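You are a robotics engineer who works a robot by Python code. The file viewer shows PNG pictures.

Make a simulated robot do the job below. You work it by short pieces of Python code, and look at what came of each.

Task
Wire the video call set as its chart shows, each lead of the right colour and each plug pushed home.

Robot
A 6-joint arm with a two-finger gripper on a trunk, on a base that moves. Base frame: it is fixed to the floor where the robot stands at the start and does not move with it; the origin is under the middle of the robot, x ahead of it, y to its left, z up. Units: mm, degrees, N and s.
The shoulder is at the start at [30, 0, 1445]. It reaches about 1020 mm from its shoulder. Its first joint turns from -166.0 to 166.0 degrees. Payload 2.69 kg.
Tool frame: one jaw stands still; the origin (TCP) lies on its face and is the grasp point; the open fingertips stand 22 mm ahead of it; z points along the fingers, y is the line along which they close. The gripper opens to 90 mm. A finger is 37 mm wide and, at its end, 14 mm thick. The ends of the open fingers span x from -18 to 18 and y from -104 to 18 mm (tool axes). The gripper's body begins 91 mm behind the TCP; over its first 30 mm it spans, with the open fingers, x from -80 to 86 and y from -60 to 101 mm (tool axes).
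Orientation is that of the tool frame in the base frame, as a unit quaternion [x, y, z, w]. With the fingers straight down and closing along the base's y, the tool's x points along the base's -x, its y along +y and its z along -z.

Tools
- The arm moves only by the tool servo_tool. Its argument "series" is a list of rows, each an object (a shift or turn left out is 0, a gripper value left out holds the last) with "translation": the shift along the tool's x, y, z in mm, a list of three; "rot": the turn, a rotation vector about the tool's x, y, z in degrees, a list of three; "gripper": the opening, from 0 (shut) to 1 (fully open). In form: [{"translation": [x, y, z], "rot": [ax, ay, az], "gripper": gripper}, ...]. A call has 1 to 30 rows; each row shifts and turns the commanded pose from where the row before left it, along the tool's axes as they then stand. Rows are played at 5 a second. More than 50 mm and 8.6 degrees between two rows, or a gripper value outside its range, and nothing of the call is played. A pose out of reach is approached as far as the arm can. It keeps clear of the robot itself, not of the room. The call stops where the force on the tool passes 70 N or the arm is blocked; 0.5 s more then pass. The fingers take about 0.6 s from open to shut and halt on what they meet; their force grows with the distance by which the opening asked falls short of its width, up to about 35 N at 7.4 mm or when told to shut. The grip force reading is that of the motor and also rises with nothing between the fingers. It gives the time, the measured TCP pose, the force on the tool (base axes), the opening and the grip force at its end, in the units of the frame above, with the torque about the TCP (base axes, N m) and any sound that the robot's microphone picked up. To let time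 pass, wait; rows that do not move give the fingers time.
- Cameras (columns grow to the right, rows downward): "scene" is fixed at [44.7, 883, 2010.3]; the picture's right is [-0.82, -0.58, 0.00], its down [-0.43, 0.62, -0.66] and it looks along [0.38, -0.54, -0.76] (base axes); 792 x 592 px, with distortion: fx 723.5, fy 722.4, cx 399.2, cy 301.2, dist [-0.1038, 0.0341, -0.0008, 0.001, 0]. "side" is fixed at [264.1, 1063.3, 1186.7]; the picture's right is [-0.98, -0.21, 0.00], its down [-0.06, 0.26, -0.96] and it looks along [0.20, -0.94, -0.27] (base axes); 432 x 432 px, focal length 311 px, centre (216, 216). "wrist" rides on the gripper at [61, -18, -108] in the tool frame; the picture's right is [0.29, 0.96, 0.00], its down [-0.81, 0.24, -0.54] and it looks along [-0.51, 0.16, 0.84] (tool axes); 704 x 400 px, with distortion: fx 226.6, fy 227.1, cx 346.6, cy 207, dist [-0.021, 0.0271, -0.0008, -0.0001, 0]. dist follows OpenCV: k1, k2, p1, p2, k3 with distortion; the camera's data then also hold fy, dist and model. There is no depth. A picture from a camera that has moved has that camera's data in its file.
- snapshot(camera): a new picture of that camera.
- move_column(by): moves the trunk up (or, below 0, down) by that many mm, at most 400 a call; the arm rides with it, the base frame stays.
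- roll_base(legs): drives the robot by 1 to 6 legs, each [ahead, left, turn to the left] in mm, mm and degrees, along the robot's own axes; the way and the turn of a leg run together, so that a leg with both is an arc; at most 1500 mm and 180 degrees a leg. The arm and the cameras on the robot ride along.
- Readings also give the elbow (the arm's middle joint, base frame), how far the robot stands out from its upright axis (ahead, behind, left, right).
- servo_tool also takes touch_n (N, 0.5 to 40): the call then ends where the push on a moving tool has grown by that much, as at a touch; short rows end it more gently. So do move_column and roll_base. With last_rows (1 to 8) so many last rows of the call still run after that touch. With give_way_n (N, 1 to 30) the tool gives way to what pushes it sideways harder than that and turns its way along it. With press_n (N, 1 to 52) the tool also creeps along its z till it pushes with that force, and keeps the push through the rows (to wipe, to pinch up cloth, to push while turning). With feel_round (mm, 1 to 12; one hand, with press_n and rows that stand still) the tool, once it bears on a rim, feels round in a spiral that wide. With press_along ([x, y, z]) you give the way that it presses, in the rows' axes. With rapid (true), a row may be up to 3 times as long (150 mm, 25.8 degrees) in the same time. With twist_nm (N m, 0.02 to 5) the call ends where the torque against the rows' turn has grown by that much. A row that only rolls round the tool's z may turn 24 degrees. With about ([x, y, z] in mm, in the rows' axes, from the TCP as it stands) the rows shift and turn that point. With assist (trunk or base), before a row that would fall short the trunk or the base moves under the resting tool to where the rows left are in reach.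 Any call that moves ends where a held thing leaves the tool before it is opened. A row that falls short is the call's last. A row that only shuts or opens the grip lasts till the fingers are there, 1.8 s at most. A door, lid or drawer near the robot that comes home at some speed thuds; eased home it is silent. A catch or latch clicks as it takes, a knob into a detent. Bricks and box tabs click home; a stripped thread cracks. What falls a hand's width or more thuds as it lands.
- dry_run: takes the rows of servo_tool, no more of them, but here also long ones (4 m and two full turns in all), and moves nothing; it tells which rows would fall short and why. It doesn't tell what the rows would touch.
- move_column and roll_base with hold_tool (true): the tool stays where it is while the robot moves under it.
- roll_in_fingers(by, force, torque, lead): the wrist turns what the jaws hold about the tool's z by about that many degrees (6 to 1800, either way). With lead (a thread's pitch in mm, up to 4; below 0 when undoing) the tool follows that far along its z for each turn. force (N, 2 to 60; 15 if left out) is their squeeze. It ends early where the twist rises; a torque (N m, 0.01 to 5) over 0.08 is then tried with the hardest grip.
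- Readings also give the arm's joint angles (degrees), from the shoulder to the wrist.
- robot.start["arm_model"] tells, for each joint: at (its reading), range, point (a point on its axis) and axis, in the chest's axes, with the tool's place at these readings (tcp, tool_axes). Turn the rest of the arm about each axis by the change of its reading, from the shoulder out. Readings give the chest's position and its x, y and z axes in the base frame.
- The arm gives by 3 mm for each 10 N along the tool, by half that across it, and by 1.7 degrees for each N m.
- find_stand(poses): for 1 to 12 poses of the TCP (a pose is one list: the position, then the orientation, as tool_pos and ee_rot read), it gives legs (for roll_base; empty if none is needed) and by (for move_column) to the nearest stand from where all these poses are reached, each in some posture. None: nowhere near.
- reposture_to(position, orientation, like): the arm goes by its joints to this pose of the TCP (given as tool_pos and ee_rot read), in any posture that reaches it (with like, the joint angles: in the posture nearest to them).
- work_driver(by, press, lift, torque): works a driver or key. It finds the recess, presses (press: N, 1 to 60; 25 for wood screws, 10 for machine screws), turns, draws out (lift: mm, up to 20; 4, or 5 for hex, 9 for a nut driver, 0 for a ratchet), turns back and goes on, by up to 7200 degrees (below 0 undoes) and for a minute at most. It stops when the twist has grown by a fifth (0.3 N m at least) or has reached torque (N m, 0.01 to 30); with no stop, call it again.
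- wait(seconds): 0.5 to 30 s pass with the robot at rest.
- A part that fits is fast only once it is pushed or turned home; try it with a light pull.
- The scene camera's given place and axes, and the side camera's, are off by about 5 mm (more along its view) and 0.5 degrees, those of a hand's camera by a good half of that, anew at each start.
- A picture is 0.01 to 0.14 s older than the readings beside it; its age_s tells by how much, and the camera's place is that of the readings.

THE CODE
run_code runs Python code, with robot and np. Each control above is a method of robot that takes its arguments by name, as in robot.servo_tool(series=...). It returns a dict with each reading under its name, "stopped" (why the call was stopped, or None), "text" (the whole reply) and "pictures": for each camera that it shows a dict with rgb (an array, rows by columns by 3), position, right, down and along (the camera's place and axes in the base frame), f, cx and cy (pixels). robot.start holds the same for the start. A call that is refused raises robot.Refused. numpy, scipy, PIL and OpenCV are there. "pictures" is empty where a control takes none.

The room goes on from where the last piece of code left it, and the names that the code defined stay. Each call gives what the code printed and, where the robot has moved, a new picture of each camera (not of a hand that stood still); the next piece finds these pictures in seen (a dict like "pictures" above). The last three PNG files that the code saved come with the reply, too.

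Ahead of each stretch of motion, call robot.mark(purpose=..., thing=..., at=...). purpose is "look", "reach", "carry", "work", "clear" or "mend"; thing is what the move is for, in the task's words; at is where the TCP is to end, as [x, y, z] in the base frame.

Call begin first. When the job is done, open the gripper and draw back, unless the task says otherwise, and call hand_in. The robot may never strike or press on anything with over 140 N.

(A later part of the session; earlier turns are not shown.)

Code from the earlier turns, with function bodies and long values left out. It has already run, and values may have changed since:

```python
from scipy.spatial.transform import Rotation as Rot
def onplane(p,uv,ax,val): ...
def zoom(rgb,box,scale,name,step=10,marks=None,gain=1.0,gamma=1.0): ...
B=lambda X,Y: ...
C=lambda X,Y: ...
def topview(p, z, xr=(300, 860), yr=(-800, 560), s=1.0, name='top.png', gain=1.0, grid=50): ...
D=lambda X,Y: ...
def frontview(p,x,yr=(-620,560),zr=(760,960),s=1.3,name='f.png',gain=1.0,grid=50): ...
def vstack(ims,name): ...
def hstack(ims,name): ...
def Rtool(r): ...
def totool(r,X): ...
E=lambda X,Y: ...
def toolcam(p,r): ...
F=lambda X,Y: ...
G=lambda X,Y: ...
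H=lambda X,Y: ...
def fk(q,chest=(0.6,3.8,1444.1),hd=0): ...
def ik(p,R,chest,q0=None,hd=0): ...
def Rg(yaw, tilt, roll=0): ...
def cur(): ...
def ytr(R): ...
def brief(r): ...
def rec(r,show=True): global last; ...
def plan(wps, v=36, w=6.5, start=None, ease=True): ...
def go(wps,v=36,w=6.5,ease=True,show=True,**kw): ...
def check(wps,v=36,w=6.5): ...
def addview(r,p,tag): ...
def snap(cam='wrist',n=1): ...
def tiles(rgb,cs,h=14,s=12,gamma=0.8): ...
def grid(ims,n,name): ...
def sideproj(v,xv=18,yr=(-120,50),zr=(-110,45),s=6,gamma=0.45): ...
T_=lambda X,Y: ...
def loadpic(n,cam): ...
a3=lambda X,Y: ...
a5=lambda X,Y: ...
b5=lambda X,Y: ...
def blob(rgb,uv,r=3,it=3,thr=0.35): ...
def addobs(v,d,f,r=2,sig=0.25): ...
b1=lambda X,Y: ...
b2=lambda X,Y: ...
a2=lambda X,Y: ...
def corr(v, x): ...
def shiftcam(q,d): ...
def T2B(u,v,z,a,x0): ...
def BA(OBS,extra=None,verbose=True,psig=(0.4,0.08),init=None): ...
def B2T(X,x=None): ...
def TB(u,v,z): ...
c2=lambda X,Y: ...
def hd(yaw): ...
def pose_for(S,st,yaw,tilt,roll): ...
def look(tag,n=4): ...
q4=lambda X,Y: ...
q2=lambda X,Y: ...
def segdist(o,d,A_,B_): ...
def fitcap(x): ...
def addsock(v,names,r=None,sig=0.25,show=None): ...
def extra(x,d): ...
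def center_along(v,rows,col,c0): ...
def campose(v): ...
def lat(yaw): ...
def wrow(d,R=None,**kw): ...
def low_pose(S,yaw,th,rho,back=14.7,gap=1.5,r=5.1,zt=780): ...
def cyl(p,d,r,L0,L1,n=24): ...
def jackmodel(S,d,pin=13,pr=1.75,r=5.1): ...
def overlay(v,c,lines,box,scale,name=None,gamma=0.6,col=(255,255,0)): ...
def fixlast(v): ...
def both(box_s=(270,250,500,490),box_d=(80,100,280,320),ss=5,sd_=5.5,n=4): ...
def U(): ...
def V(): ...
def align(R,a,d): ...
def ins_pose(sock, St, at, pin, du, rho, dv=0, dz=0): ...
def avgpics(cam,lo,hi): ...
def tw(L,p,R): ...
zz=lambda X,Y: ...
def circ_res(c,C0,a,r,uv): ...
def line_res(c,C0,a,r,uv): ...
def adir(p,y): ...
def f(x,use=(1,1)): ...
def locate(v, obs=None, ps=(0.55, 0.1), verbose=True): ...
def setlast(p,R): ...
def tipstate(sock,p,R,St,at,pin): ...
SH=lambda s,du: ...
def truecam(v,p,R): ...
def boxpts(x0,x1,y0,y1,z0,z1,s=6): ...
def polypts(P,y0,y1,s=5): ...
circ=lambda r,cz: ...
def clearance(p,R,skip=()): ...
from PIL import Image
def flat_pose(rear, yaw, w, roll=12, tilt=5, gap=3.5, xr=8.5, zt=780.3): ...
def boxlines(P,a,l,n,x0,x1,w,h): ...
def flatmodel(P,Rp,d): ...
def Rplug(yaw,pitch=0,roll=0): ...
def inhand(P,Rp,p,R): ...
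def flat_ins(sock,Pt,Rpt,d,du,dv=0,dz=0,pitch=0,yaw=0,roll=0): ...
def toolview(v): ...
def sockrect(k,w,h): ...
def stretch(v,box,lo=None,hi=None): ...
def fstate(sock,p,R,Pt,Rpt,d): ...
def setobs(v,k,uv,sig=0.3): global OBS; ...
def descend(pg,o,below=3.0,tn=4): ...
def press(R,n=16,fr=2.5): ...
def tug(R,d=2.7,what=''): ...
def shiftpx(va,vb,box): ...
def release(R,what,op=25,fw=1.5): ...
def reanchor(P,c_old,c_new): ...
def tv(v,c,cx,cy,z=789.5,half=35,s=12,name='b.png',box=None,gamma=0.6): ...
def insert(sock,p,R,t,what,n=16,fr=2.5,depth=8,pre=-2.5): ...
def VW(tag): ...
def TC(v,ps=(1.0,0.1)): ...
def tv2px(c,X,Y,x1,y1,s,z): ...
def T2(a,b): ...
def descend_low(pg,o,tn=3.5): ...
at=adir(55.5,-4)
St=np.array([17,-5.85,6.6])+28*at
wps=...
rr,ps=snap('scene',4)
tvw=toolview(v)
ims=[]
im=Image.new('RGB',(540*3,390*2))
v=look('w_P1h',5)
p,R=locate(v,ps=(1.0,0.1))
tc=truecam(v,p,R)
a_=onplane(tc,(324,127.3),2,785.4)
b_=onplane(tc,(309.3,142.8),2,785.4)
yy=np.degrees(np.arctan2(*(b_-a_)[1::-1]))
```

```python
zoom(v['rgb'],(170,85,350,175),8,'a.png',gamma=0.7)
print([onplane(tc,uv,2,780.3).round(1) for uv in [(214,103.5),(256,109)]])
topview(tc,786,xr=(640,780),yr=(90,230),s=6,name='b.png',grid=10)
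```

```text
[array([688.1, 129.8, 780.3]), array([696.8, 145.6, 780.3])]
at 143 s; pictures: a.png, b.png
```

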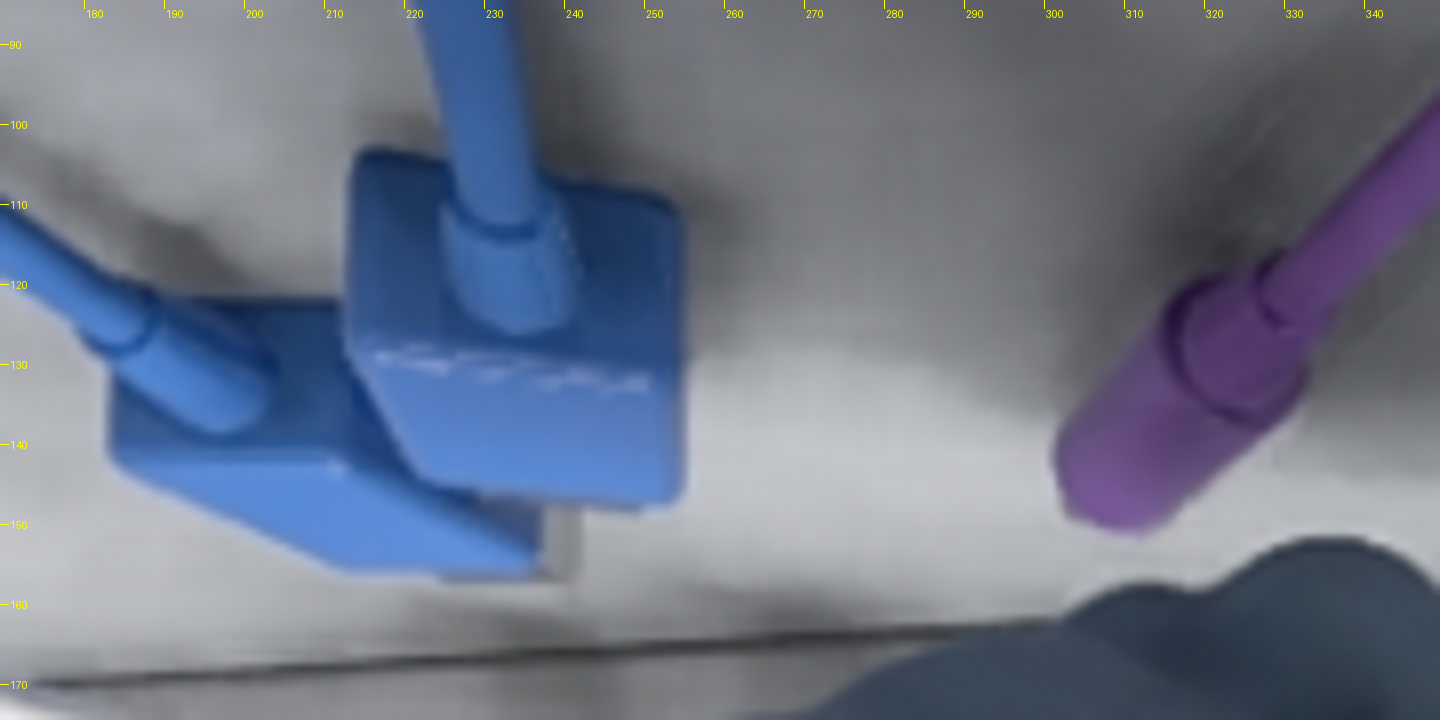

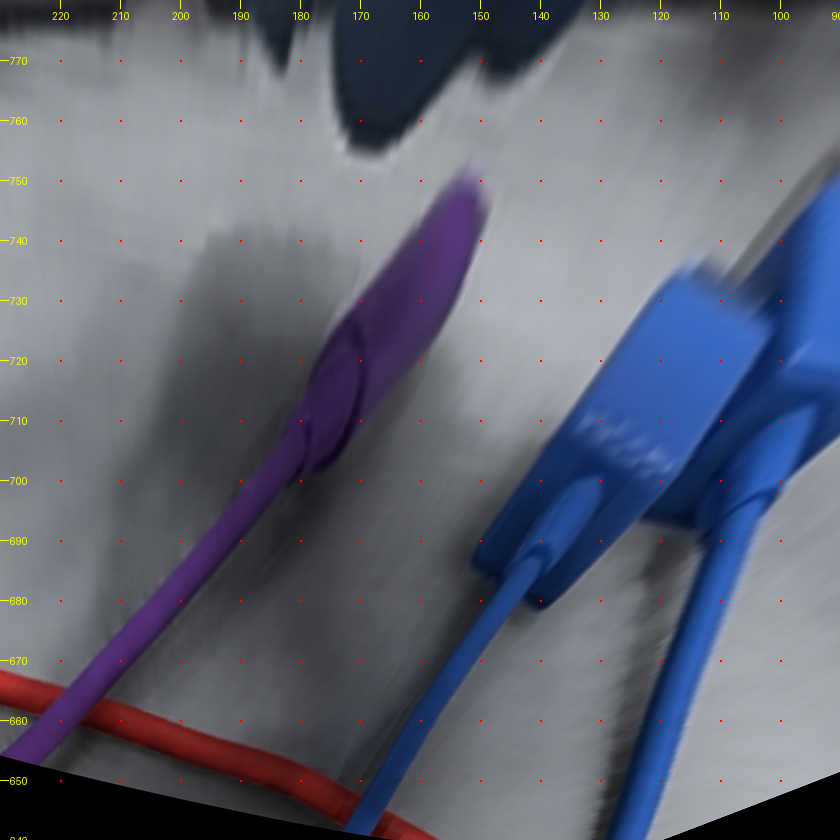

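```python
y1=-38.2; S1=a_+28*hd(y1)
o1=(y1-0.5,57.5,16)
pg,Rl=low_pose(S1,y1,57.5,16,back=13.0,gap=2.8,zt=780.3); print(pg)
robot.mark(purpose='mend',thing='loose purple plug: grip anew',at=pg.tolist())
r=go([(pg+[0,0,11],o1,16.5)],v=8,w=5,ease=False)
v=look('w_P1i',5); ms=addsock(v,['cam','hMIC']); p,R=locate(v,ps=(1.0,0.1)); setlast(p,R); tc=truecam(v,p,R)
overlay(v,tc,jackmodel(S1,hd(y1),13,1.75,5.1),(300,105,380,175),12,'a.png',gamma=0.7)
```

```text
[719.07 172.34 806.66]
t 144.4 pos [717.3, 172.4, 818.3] ytr [-38.25  57.57  15.86] F [0.0, -0.2, 0.2] T [-0.02, 0.01, 0.01] w 15.9 ff 0.1 stop None
   q [-19.7, 55.9, 0.0, 118.0, 51.0, -55.2, 13.3]
   > joints allow a turn about the tool's z of: [160.0, -180.0]
   rows 4 err [-1.77  0.06  0.64] [ 0.45  0.07 -0.14]
cam [487.25 191.12] [ 2.26 -1.82]
hMIC [393.02 195.15] [-5.4   1.11]
locate d [ 0.09 -1.19  1.05  0.   -0.03 -0.04] res [-0.2  0.2] p [715.65 170.86 818.11] [-38.33  57.56  16.  ]
at 144 s; pictures: scene, wrist, side, a.png
```

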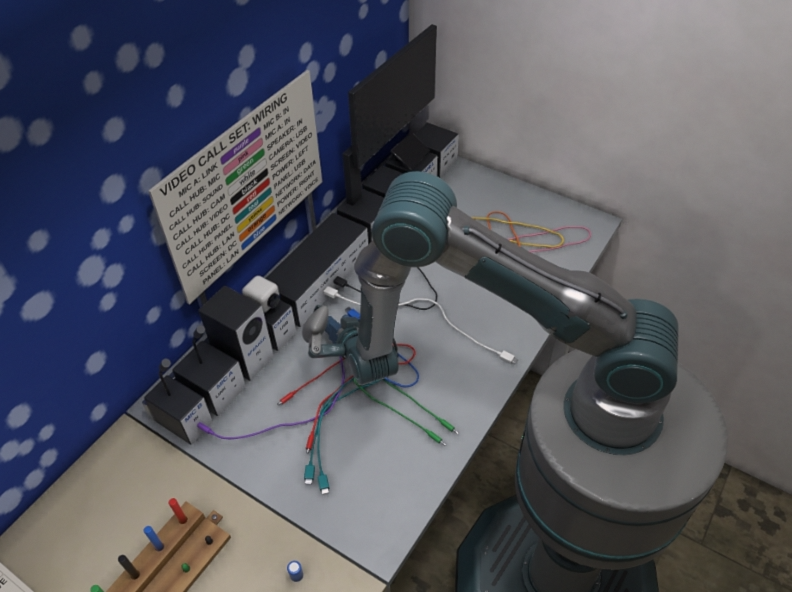

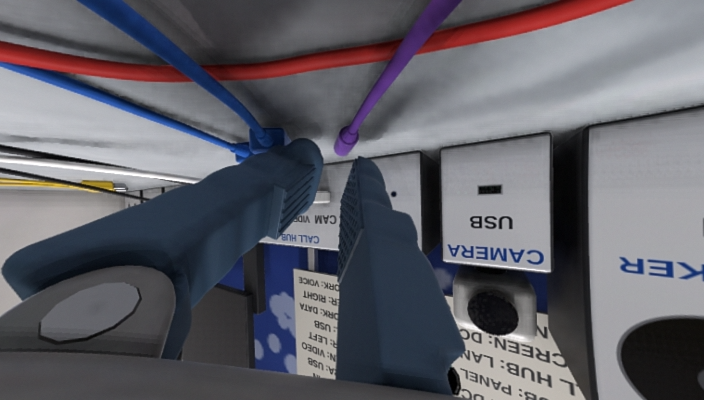

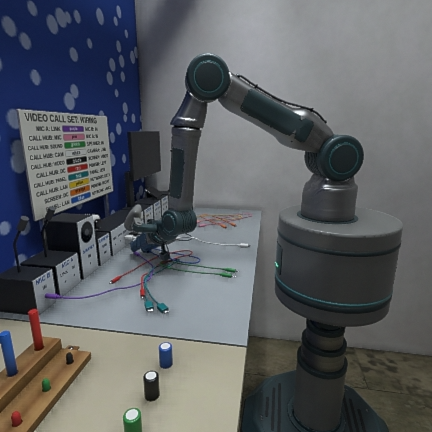

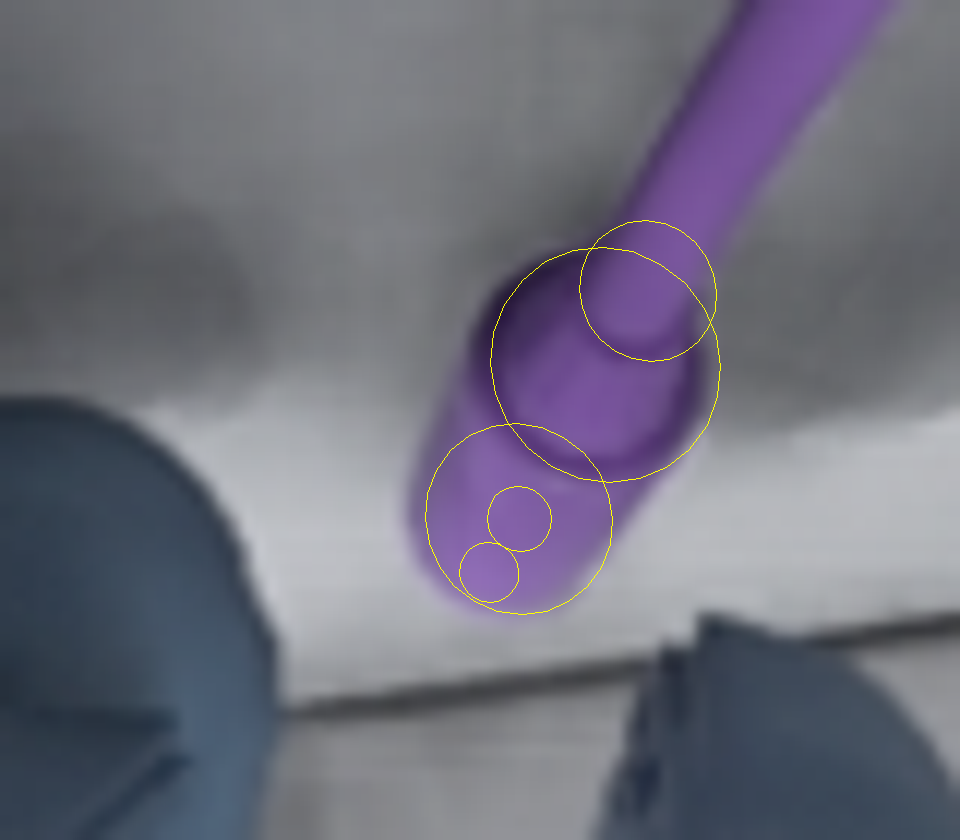

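```python
S1=S1-0.8*lat(y1)+0.8*hd(y1)
pg,Rl=low_pose(S1,y1,57.5,16,back=13.0,gap=2.8,zt=780.3); print(pg,pg-p)
rows,Q=plan([(pg+[0,0,4],(y1,57.5,16))],v=3.5,w=2,ease=False)
r=rec(robot.servo_tool(series=rows+[wrow([0,0,-1.3],Rl)]*7,touch_n=4.5))
v=look('w_P1j',3); ms=addsock(v,['cam']); p,R=locate(v,ps=(1.0,0.1)); setlast(p,R); tc=truecam(v,p,R)
overlay(v,tc,jackmodel(S1,hd(y1),13,1.75,5.1),(250,120,400,200),7,'a.png',gamma=0.7); print(p+R@np.array([15.4,0,22]))
```

```text
[719.21 171.22 806.66] [  3.56   0.36 -11.45]
t 146.7 pos [720.9, 173.0, 807.4] ytr [-38.14  57.68  15.71] F [0.3, -0.8, 2.8] T [-0.03, 0.06, -0.01] w 15.7 ff 0.1 stop stopped in row 9: the force on the tool changed by as much as was asked; the commanded pose now lies on the row's line, as far along as the tool got
   q [-19.6, 57.6, 0.0, 116.5, 50.8, -55.3, 13.3]
   > joints allow a turn about the tool's z of: [160.0, -180.0]
   > stopped in row 9: the force on the tool changed by as much as was asked; the commanded pose now lies on the row's line, as far along as the tool got
cam [488.28 206.43] [ 1.13 -1.23]
locate d [ 0.01 -0.59  0.73  0.   -0.02 -0.02] res [-0.1  0.1] p [719.81 170.9  807.44] [-38.06  57.7   15.83]
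[732.14 169.83 783.61]
at 147 s; pictures: scene, wrist, side, a.png
```

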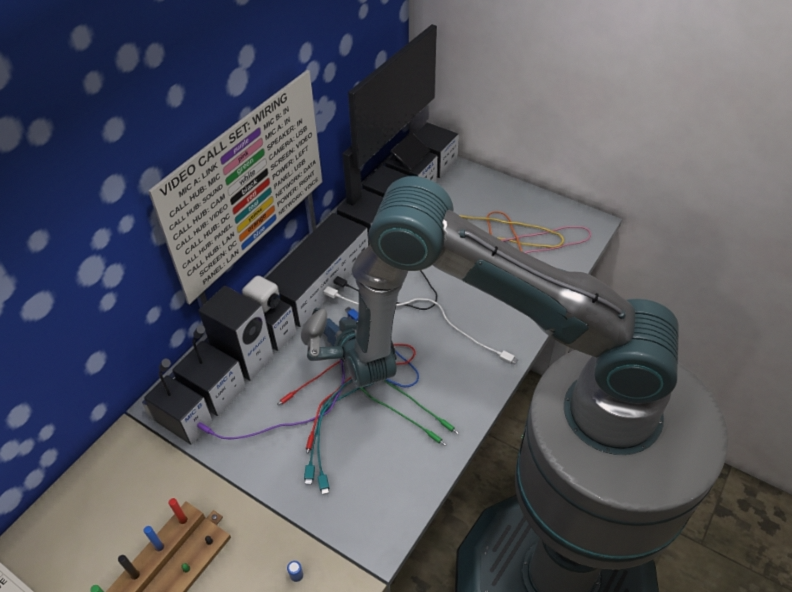

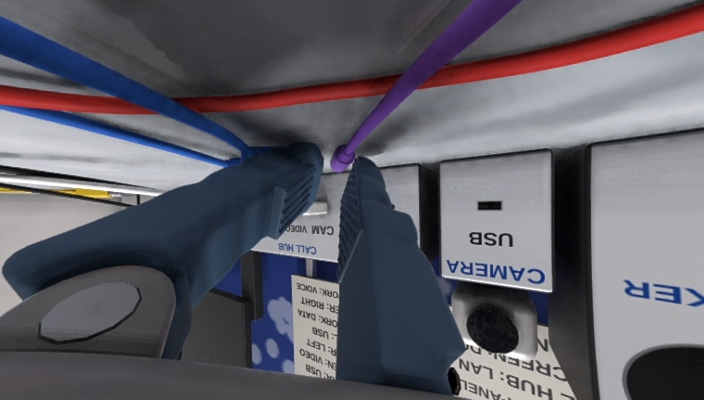

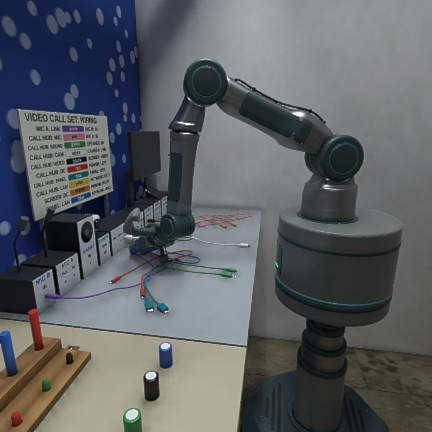

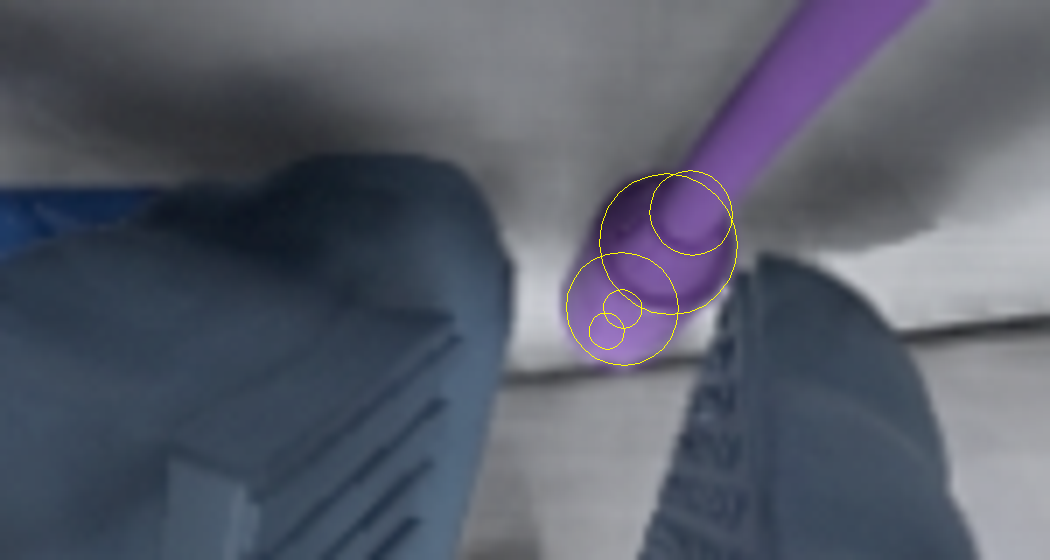

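```python
r=rec(robot.servo_tool(series=[wrow([0,0,-2.3],R,gripper=12/90),wrow([0,0,-2.3],R),{},{'gripper':4.0/90},{},{}]))
v=look('w_P1k',4); ms=addsock(v,['cam']); p,R=locate(v,ps=(1.0,0.1)); setlast(p,R); tc=truecam(v,p,R)
at=adir(58.5,-4); St=np.array([17,-5.85,6.6])+28*at
overlay(v,toolview(v),jackmodel(St,at,13,1.75,5.1),(290,120,400,200),9,'a.png',gamma=0.7); print(p+R@np.array([15.4,0,22]), R.T@(S1-28*hd(y1)-p))
```

```text
t 148.1 pos [721.8, 172.4, 805.0] ytr [-38.17  57.5   15.93] F [-1.8, -2.7, 6.6] T [-0.09, 0.08, 0.03] w 7.7 ff 15.1 stop None
   q [-19.5, 58.1, 0.0, 116.1, 50.8, -55.2, 13.5]
   > mean force: [-1.86, -2.39, 7.33]
   > joints allow a turn about the tool's z of: [160.0, -180.0]
cam [488.08 209.78] [ 1.82 -0.09]
locate d [ 0.05 -0.93  0.05  0.   -0.   -0.03] res [-0.1  0. ] p [720.48 171.08 804.24] [-38.39  57.43  15.98]
[732.75 170.07 780.38] [18.65 -7.79  3.06]
at 148 s; pictures: scene, wrist, side, a.png
```

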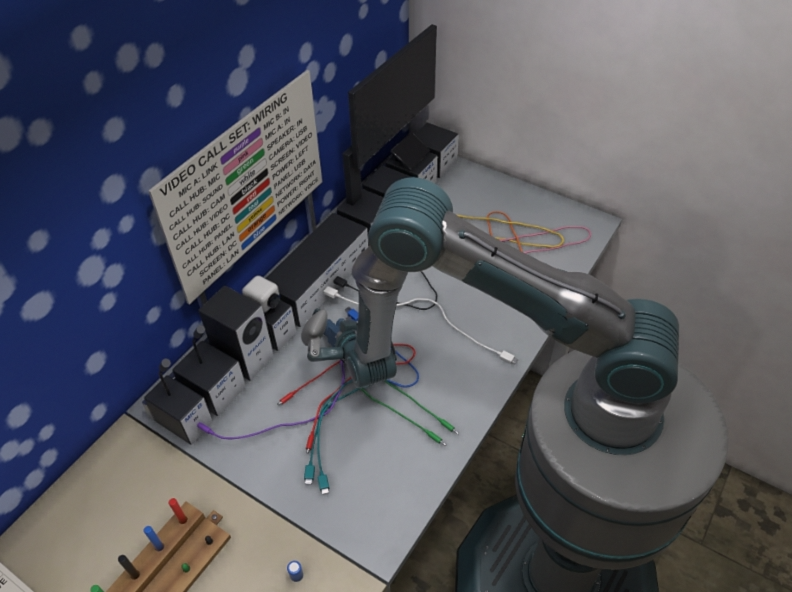

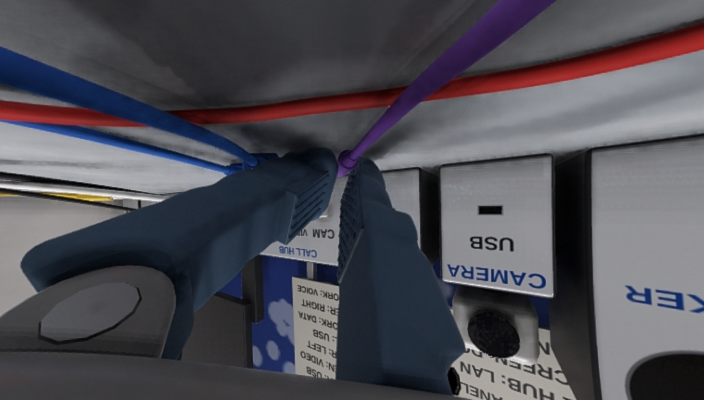

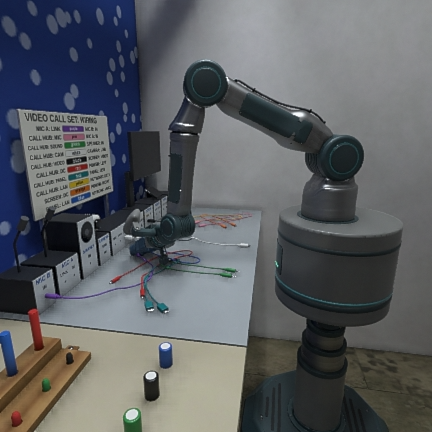

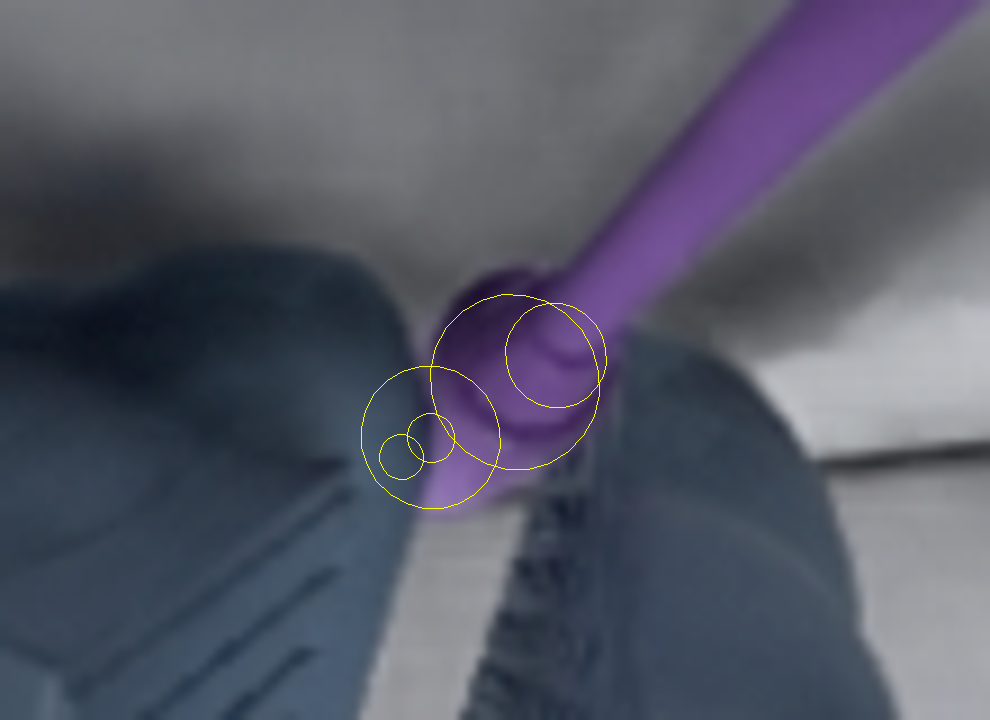

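```python
piv=np.array([15,-17,12.]); Rn=Rg(ytr(R)[0],58,11.5)
pn=p+R@piv-Rn@piv; print(pn-p)
rv=np.degrees(Rot.from_matrix(R.T@Rn).as_rotvec())
r=rec(robot.servo_tool(series=[{'gripper':12/90},{'translation':(R.T@(pn-p)/2).tolist(),'rot':(rv/2).tolist()},{'translation':(R.T@(pn-p)/2).tolist(),'rot':(rv/2).tolist()},{},{}]))
v=look('w_P1l',4); ms=addsock(v,['cam']); p,R=locate(v,ps=(1.0,0.1)); setlast(p,R); tc=truecam(v,p,R)
overlay(v,toolview(v),jackmodel(St,at,13,1.75,5.1),(290,120,400,200),9,'a.png',gamma=0.7); print(p+R@np.array([15.4,0,22]), R.T@(S1-28*hd(y1)-p))
```

```text
[ 0.95  1.51 -0.96]
t 150.3 pos [722.4, 174.5, 804.9] ytr [-38.45  58.2   11.73] F [1.9, 0.2, 6.5] T [-0.07, -0.08, 0.01] w 11.4 ff 0.1 stop None
   q [-20.7, 58.4, 0.0, 114.5, 55.7, -54.8, 7.0]
   > mean force: [1.14, -0.24, 7.28]
   > joints allow a turn about the tool's z of: [160.0, -180.0]
cam [482.39 220.67] [ 2.22 -0.35]
locate d [ 0.02 -1.14  0.3   0.   -0.01 -0.04] res [-0.2  0. ] p [722.15 173.87 804.07] [-38.57  58.09  11.78]
[733.54 171.24 779.89] [18.19 -9.65  3.05]
at 150 s; pictures: scene, wrist, side, a.png
```

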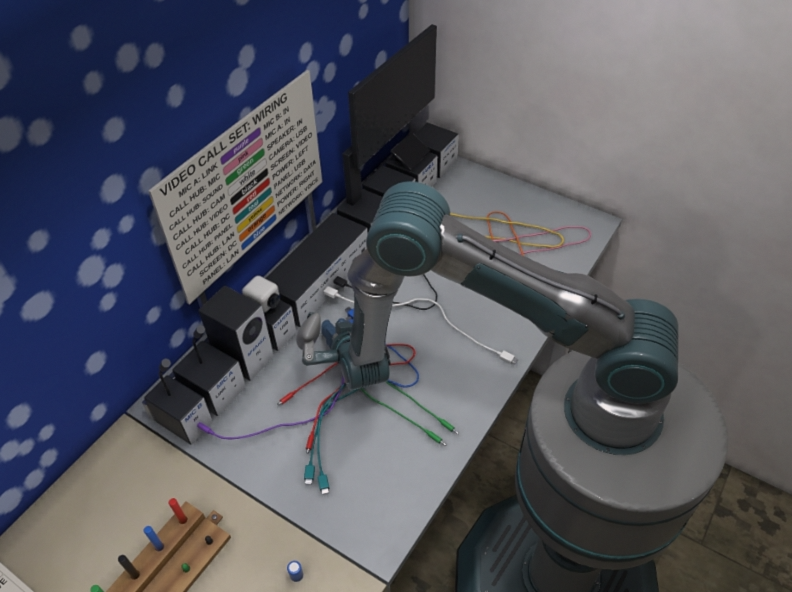

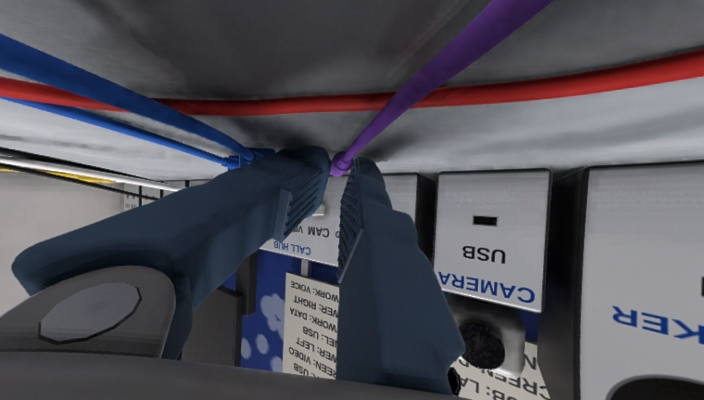

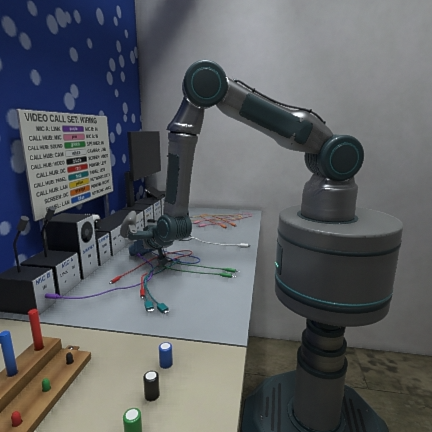

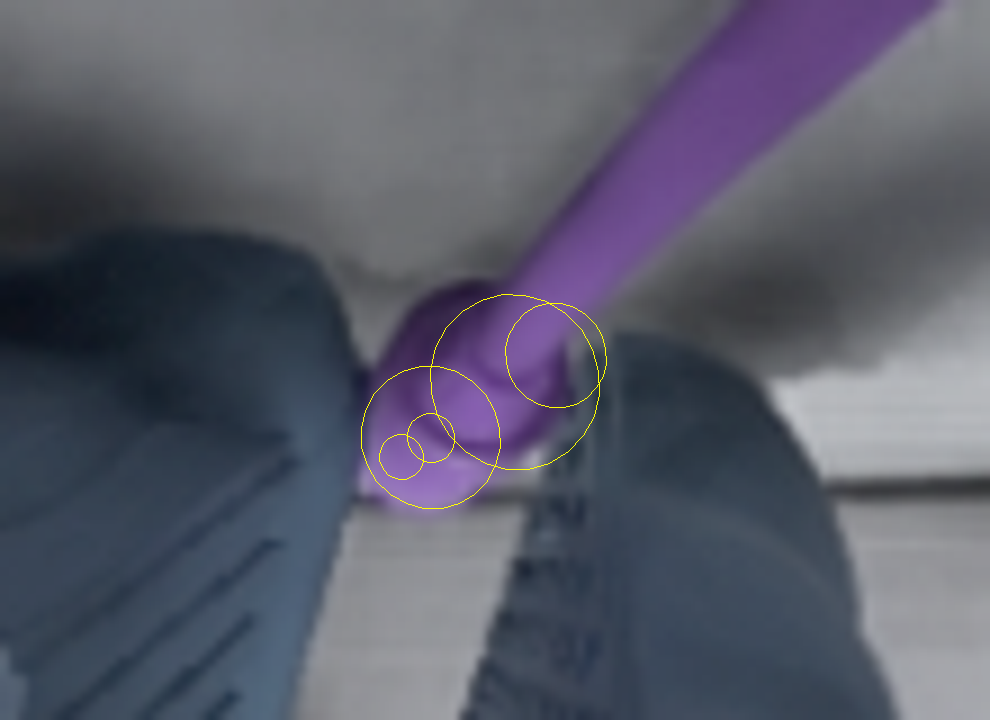

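```python
r=rec(robot.servo_tool(series=[wrow([0,0,-0.8],R,gripper=3.5/90),{},{},{}]))
v=look('w_P1m',4); ms=addsock(v,['cam']); p,R=locate(v,ps=(1.0,0.1)); setlast(p,R); tc=truecam(v,p,R)
overlay(v,toolview(v),jackmodel(St,at,13,1.75,5.1),(290,120,400,200),9,'a.png',gamma=0.7); print(p+R@np.array([15.4,0,22]), R.T@(S1-28*hd(y1)-p))
```

```text
t 151.6 pos [722.2, 174.6, 804.8] ytr [-38.4   58.55  11.84] F [0.2, -1.3, 8.5] T [-0.05, -0.11, 0.02] w 8.0 ff 24.2 stop None
   q [-20.7, 58.6, 0.0, 114.4, 55.6, -55.3, 7.3]
   > mean force: [0.13, -1.3, 9.06]
   > joints allow a turn about the tool's z of: [160.0, -180.0]
cam [483.42 219.9 ] [1.2  0.06]
locate d [ 0.02 -0.62  0.01  0.   -0.   -0.02] res [-0.1 -0. ] p [722.17 173.69 803.99] [-38.37  58.55  11.9 ]
[733.74 171.   779.91] [18.24 -9.51  2.75]
at 152 s; pictures: scene, wrist, side, a.png
```

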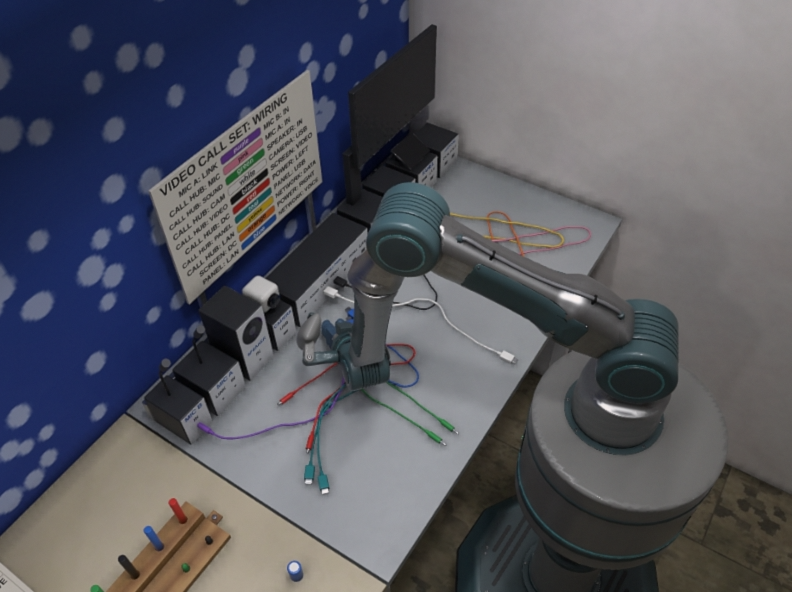

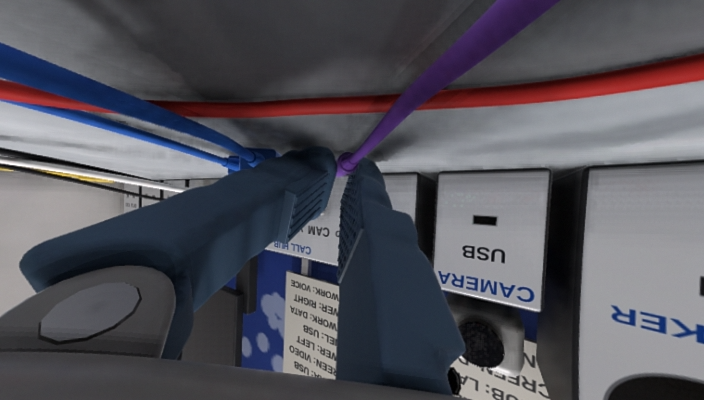

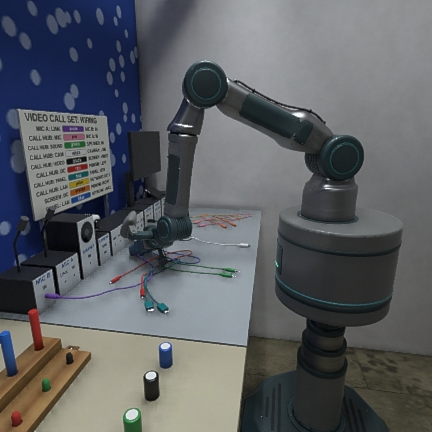

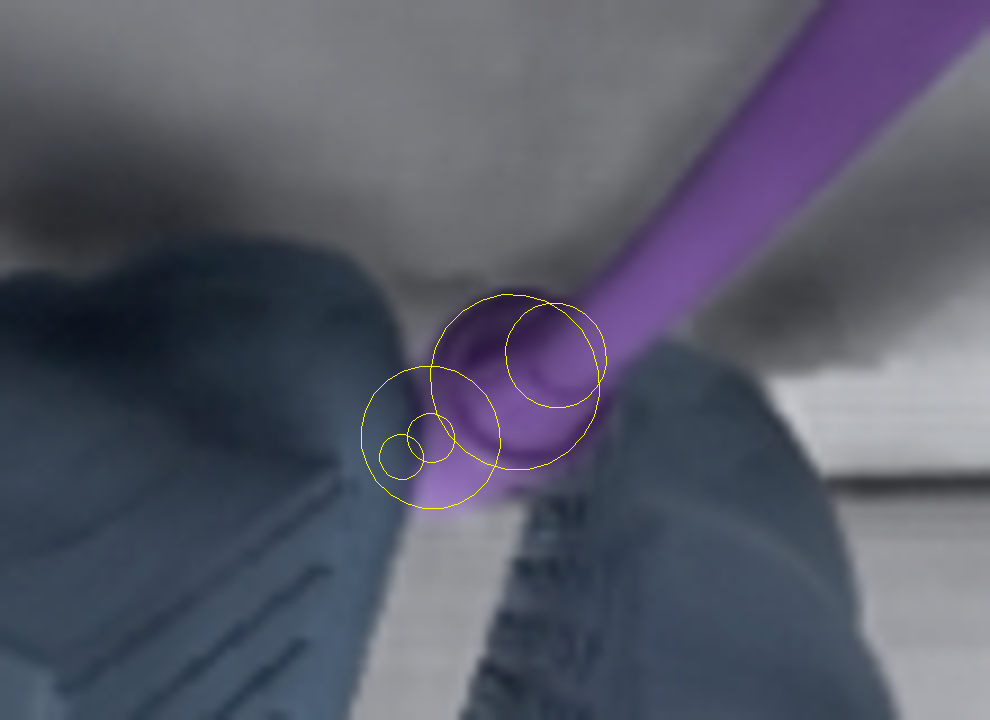

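```python
wps=[(p+[-2,2,24],None),((660,225,862),(-32,54,12)),((565,290,866),(-22,48,10)),((495,360,868),(-14,45,10))]
robot.mark(purpose='carry',thing='purple plug round the other leads to MIC A: LINK',at=[495,360,868])
r=go(wps,v=26)
v=look('w_P1n',3)
overlay(v,toolview(v),jackmodel(St,at,13,1.75,5.1),(290,120,400,200),9,'a.png',gamma=0.7)
rr,ps=snap('scene',4); zoom(ps['rgb'],(180,300,480,520),5,'b.png',step=20)
```

```text
t 155.1 pos [496.3, 359.2, 866.9] ytr [-13.94  44.36   9.81] F [0.7, 0.0, -0.2] T [-0.01, -0.01, -0.01] w 8.0 ff 24.2 stop None
   q [-50.9, 38.2, 0.0, 141.7, 55.0, -45.3, 14.1]
   > joints allow a turn about the tool's z of: [150.0, -180.0]
   rows 15 err [ 1.3 -0.8 -1.1] [ 0.06 -0.64 -0.19]
at 155 s; pictures: scene, wrist, side, a.png, b.png
```

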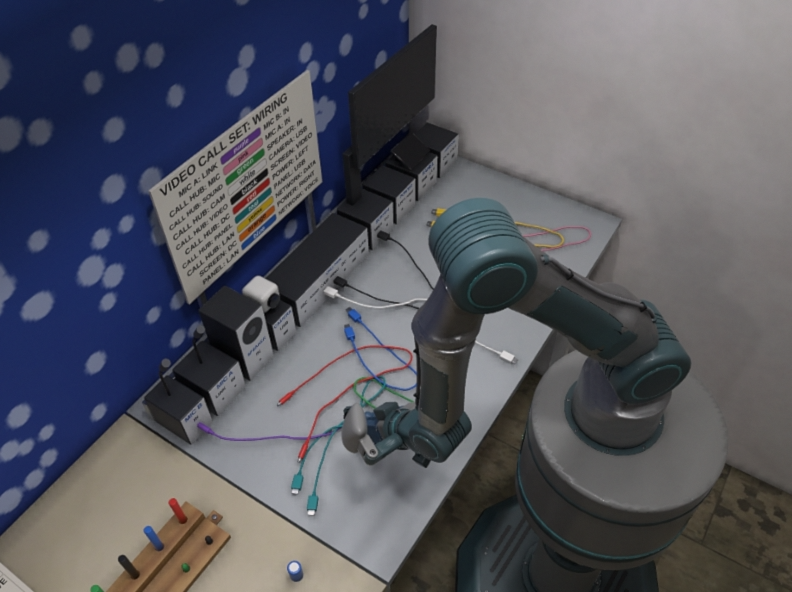

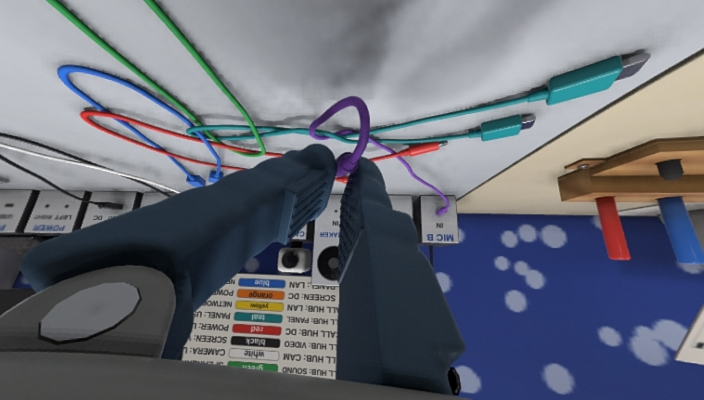

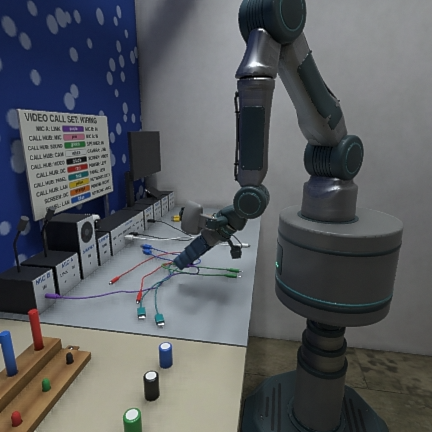

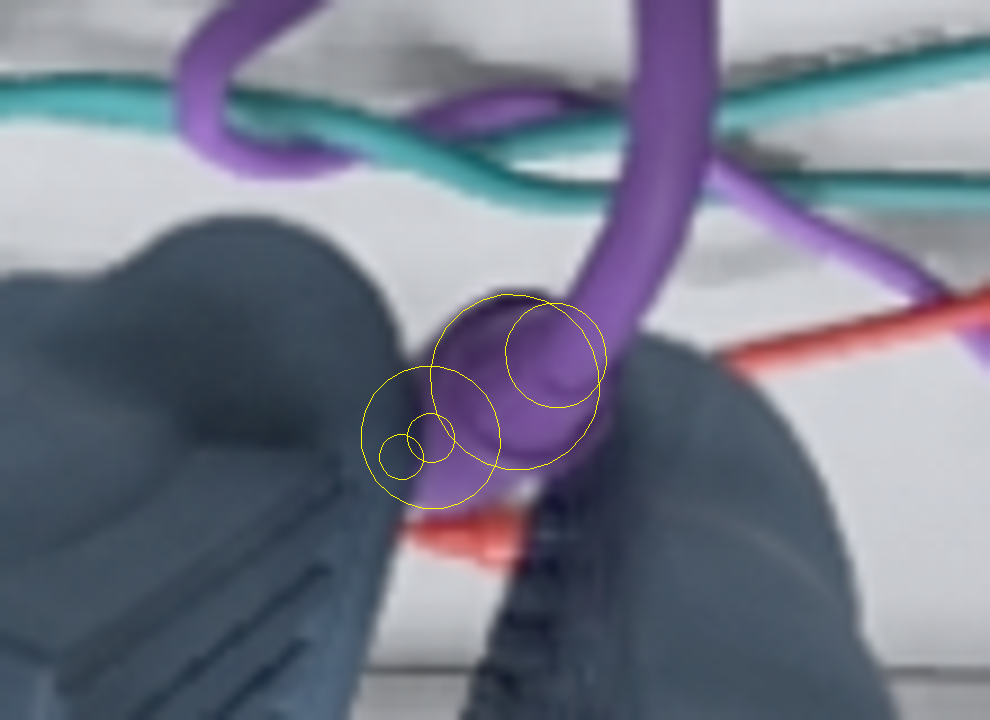

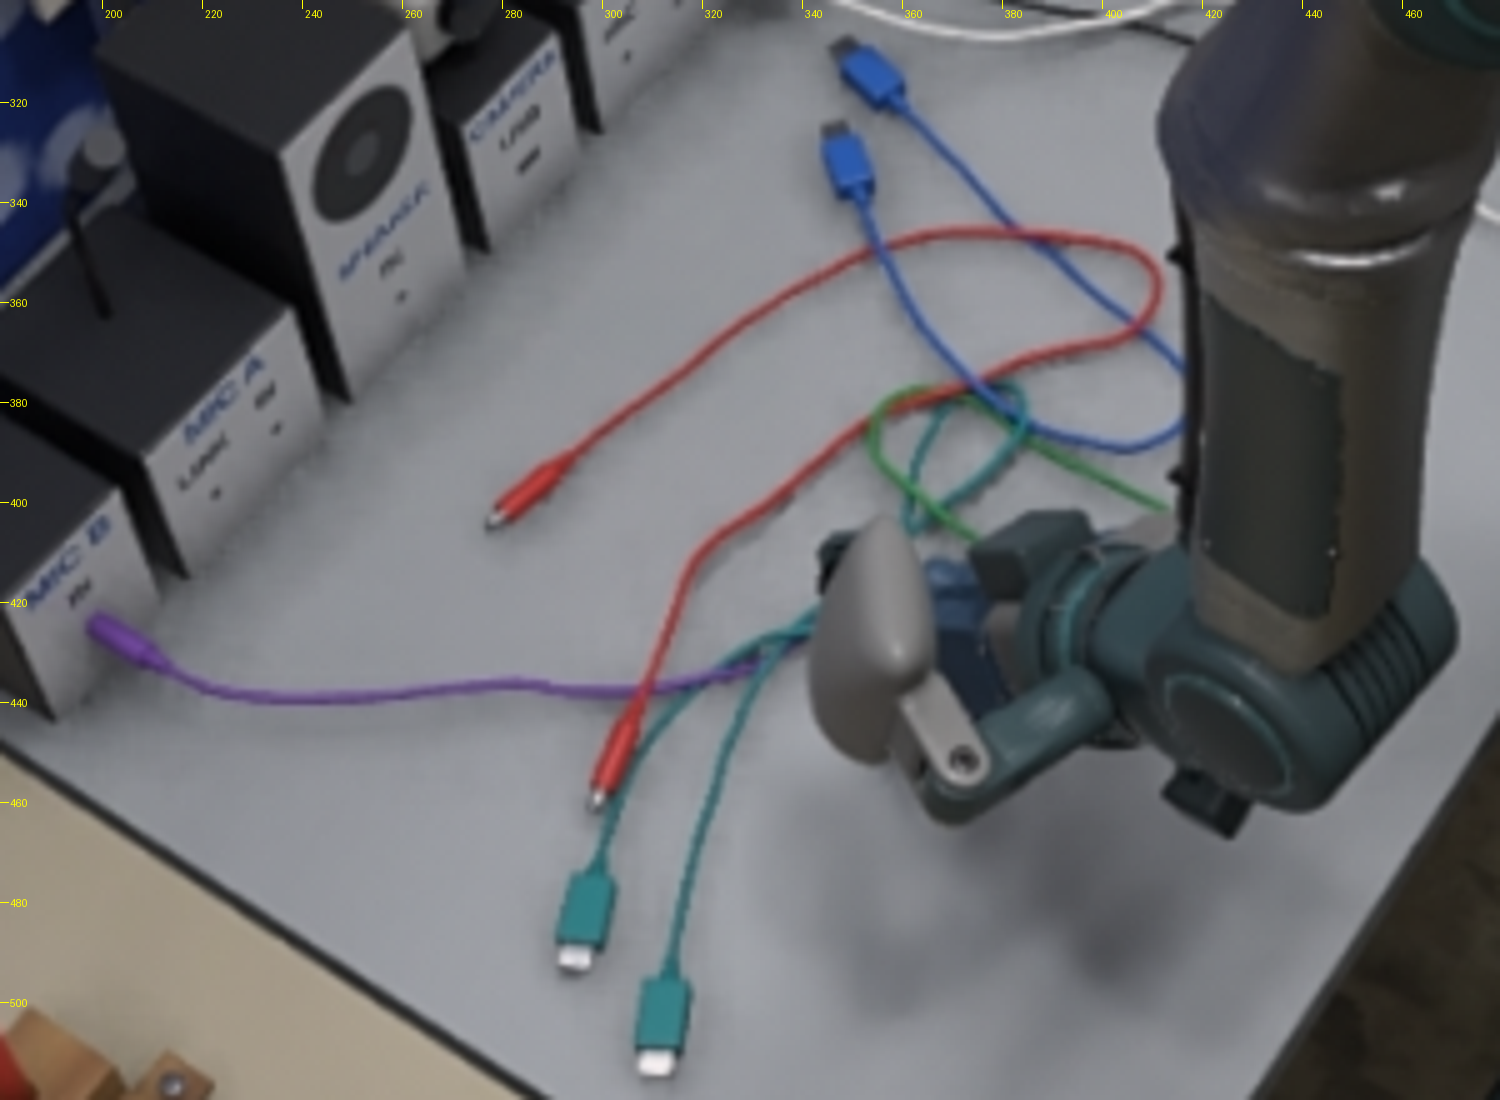

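```python
v=look('w_P1o',10)
im=Image.fromarray((255*(v['rgb']/255.)**0.8).astype(np.uint8)).crop((170,80,470,200)).resize((1800,720),Image.BICUBIC).rotate(180); im.save('a.png')
im=Image.fromarray((255*(v['rgb']/255.)**0.8).astype(np.uint8)).crop((290,85,400,165)).resize((1320,960),Image.BICUBIC).rotate(180); im.save('b.png')
rr,pd=snap('side',8); zoom(pd['rgb'],(110,230,230,330),10,'c.png',gamma=0.8)
```

```text
at 155 s; pictures: a.png, b.png, c.png
```

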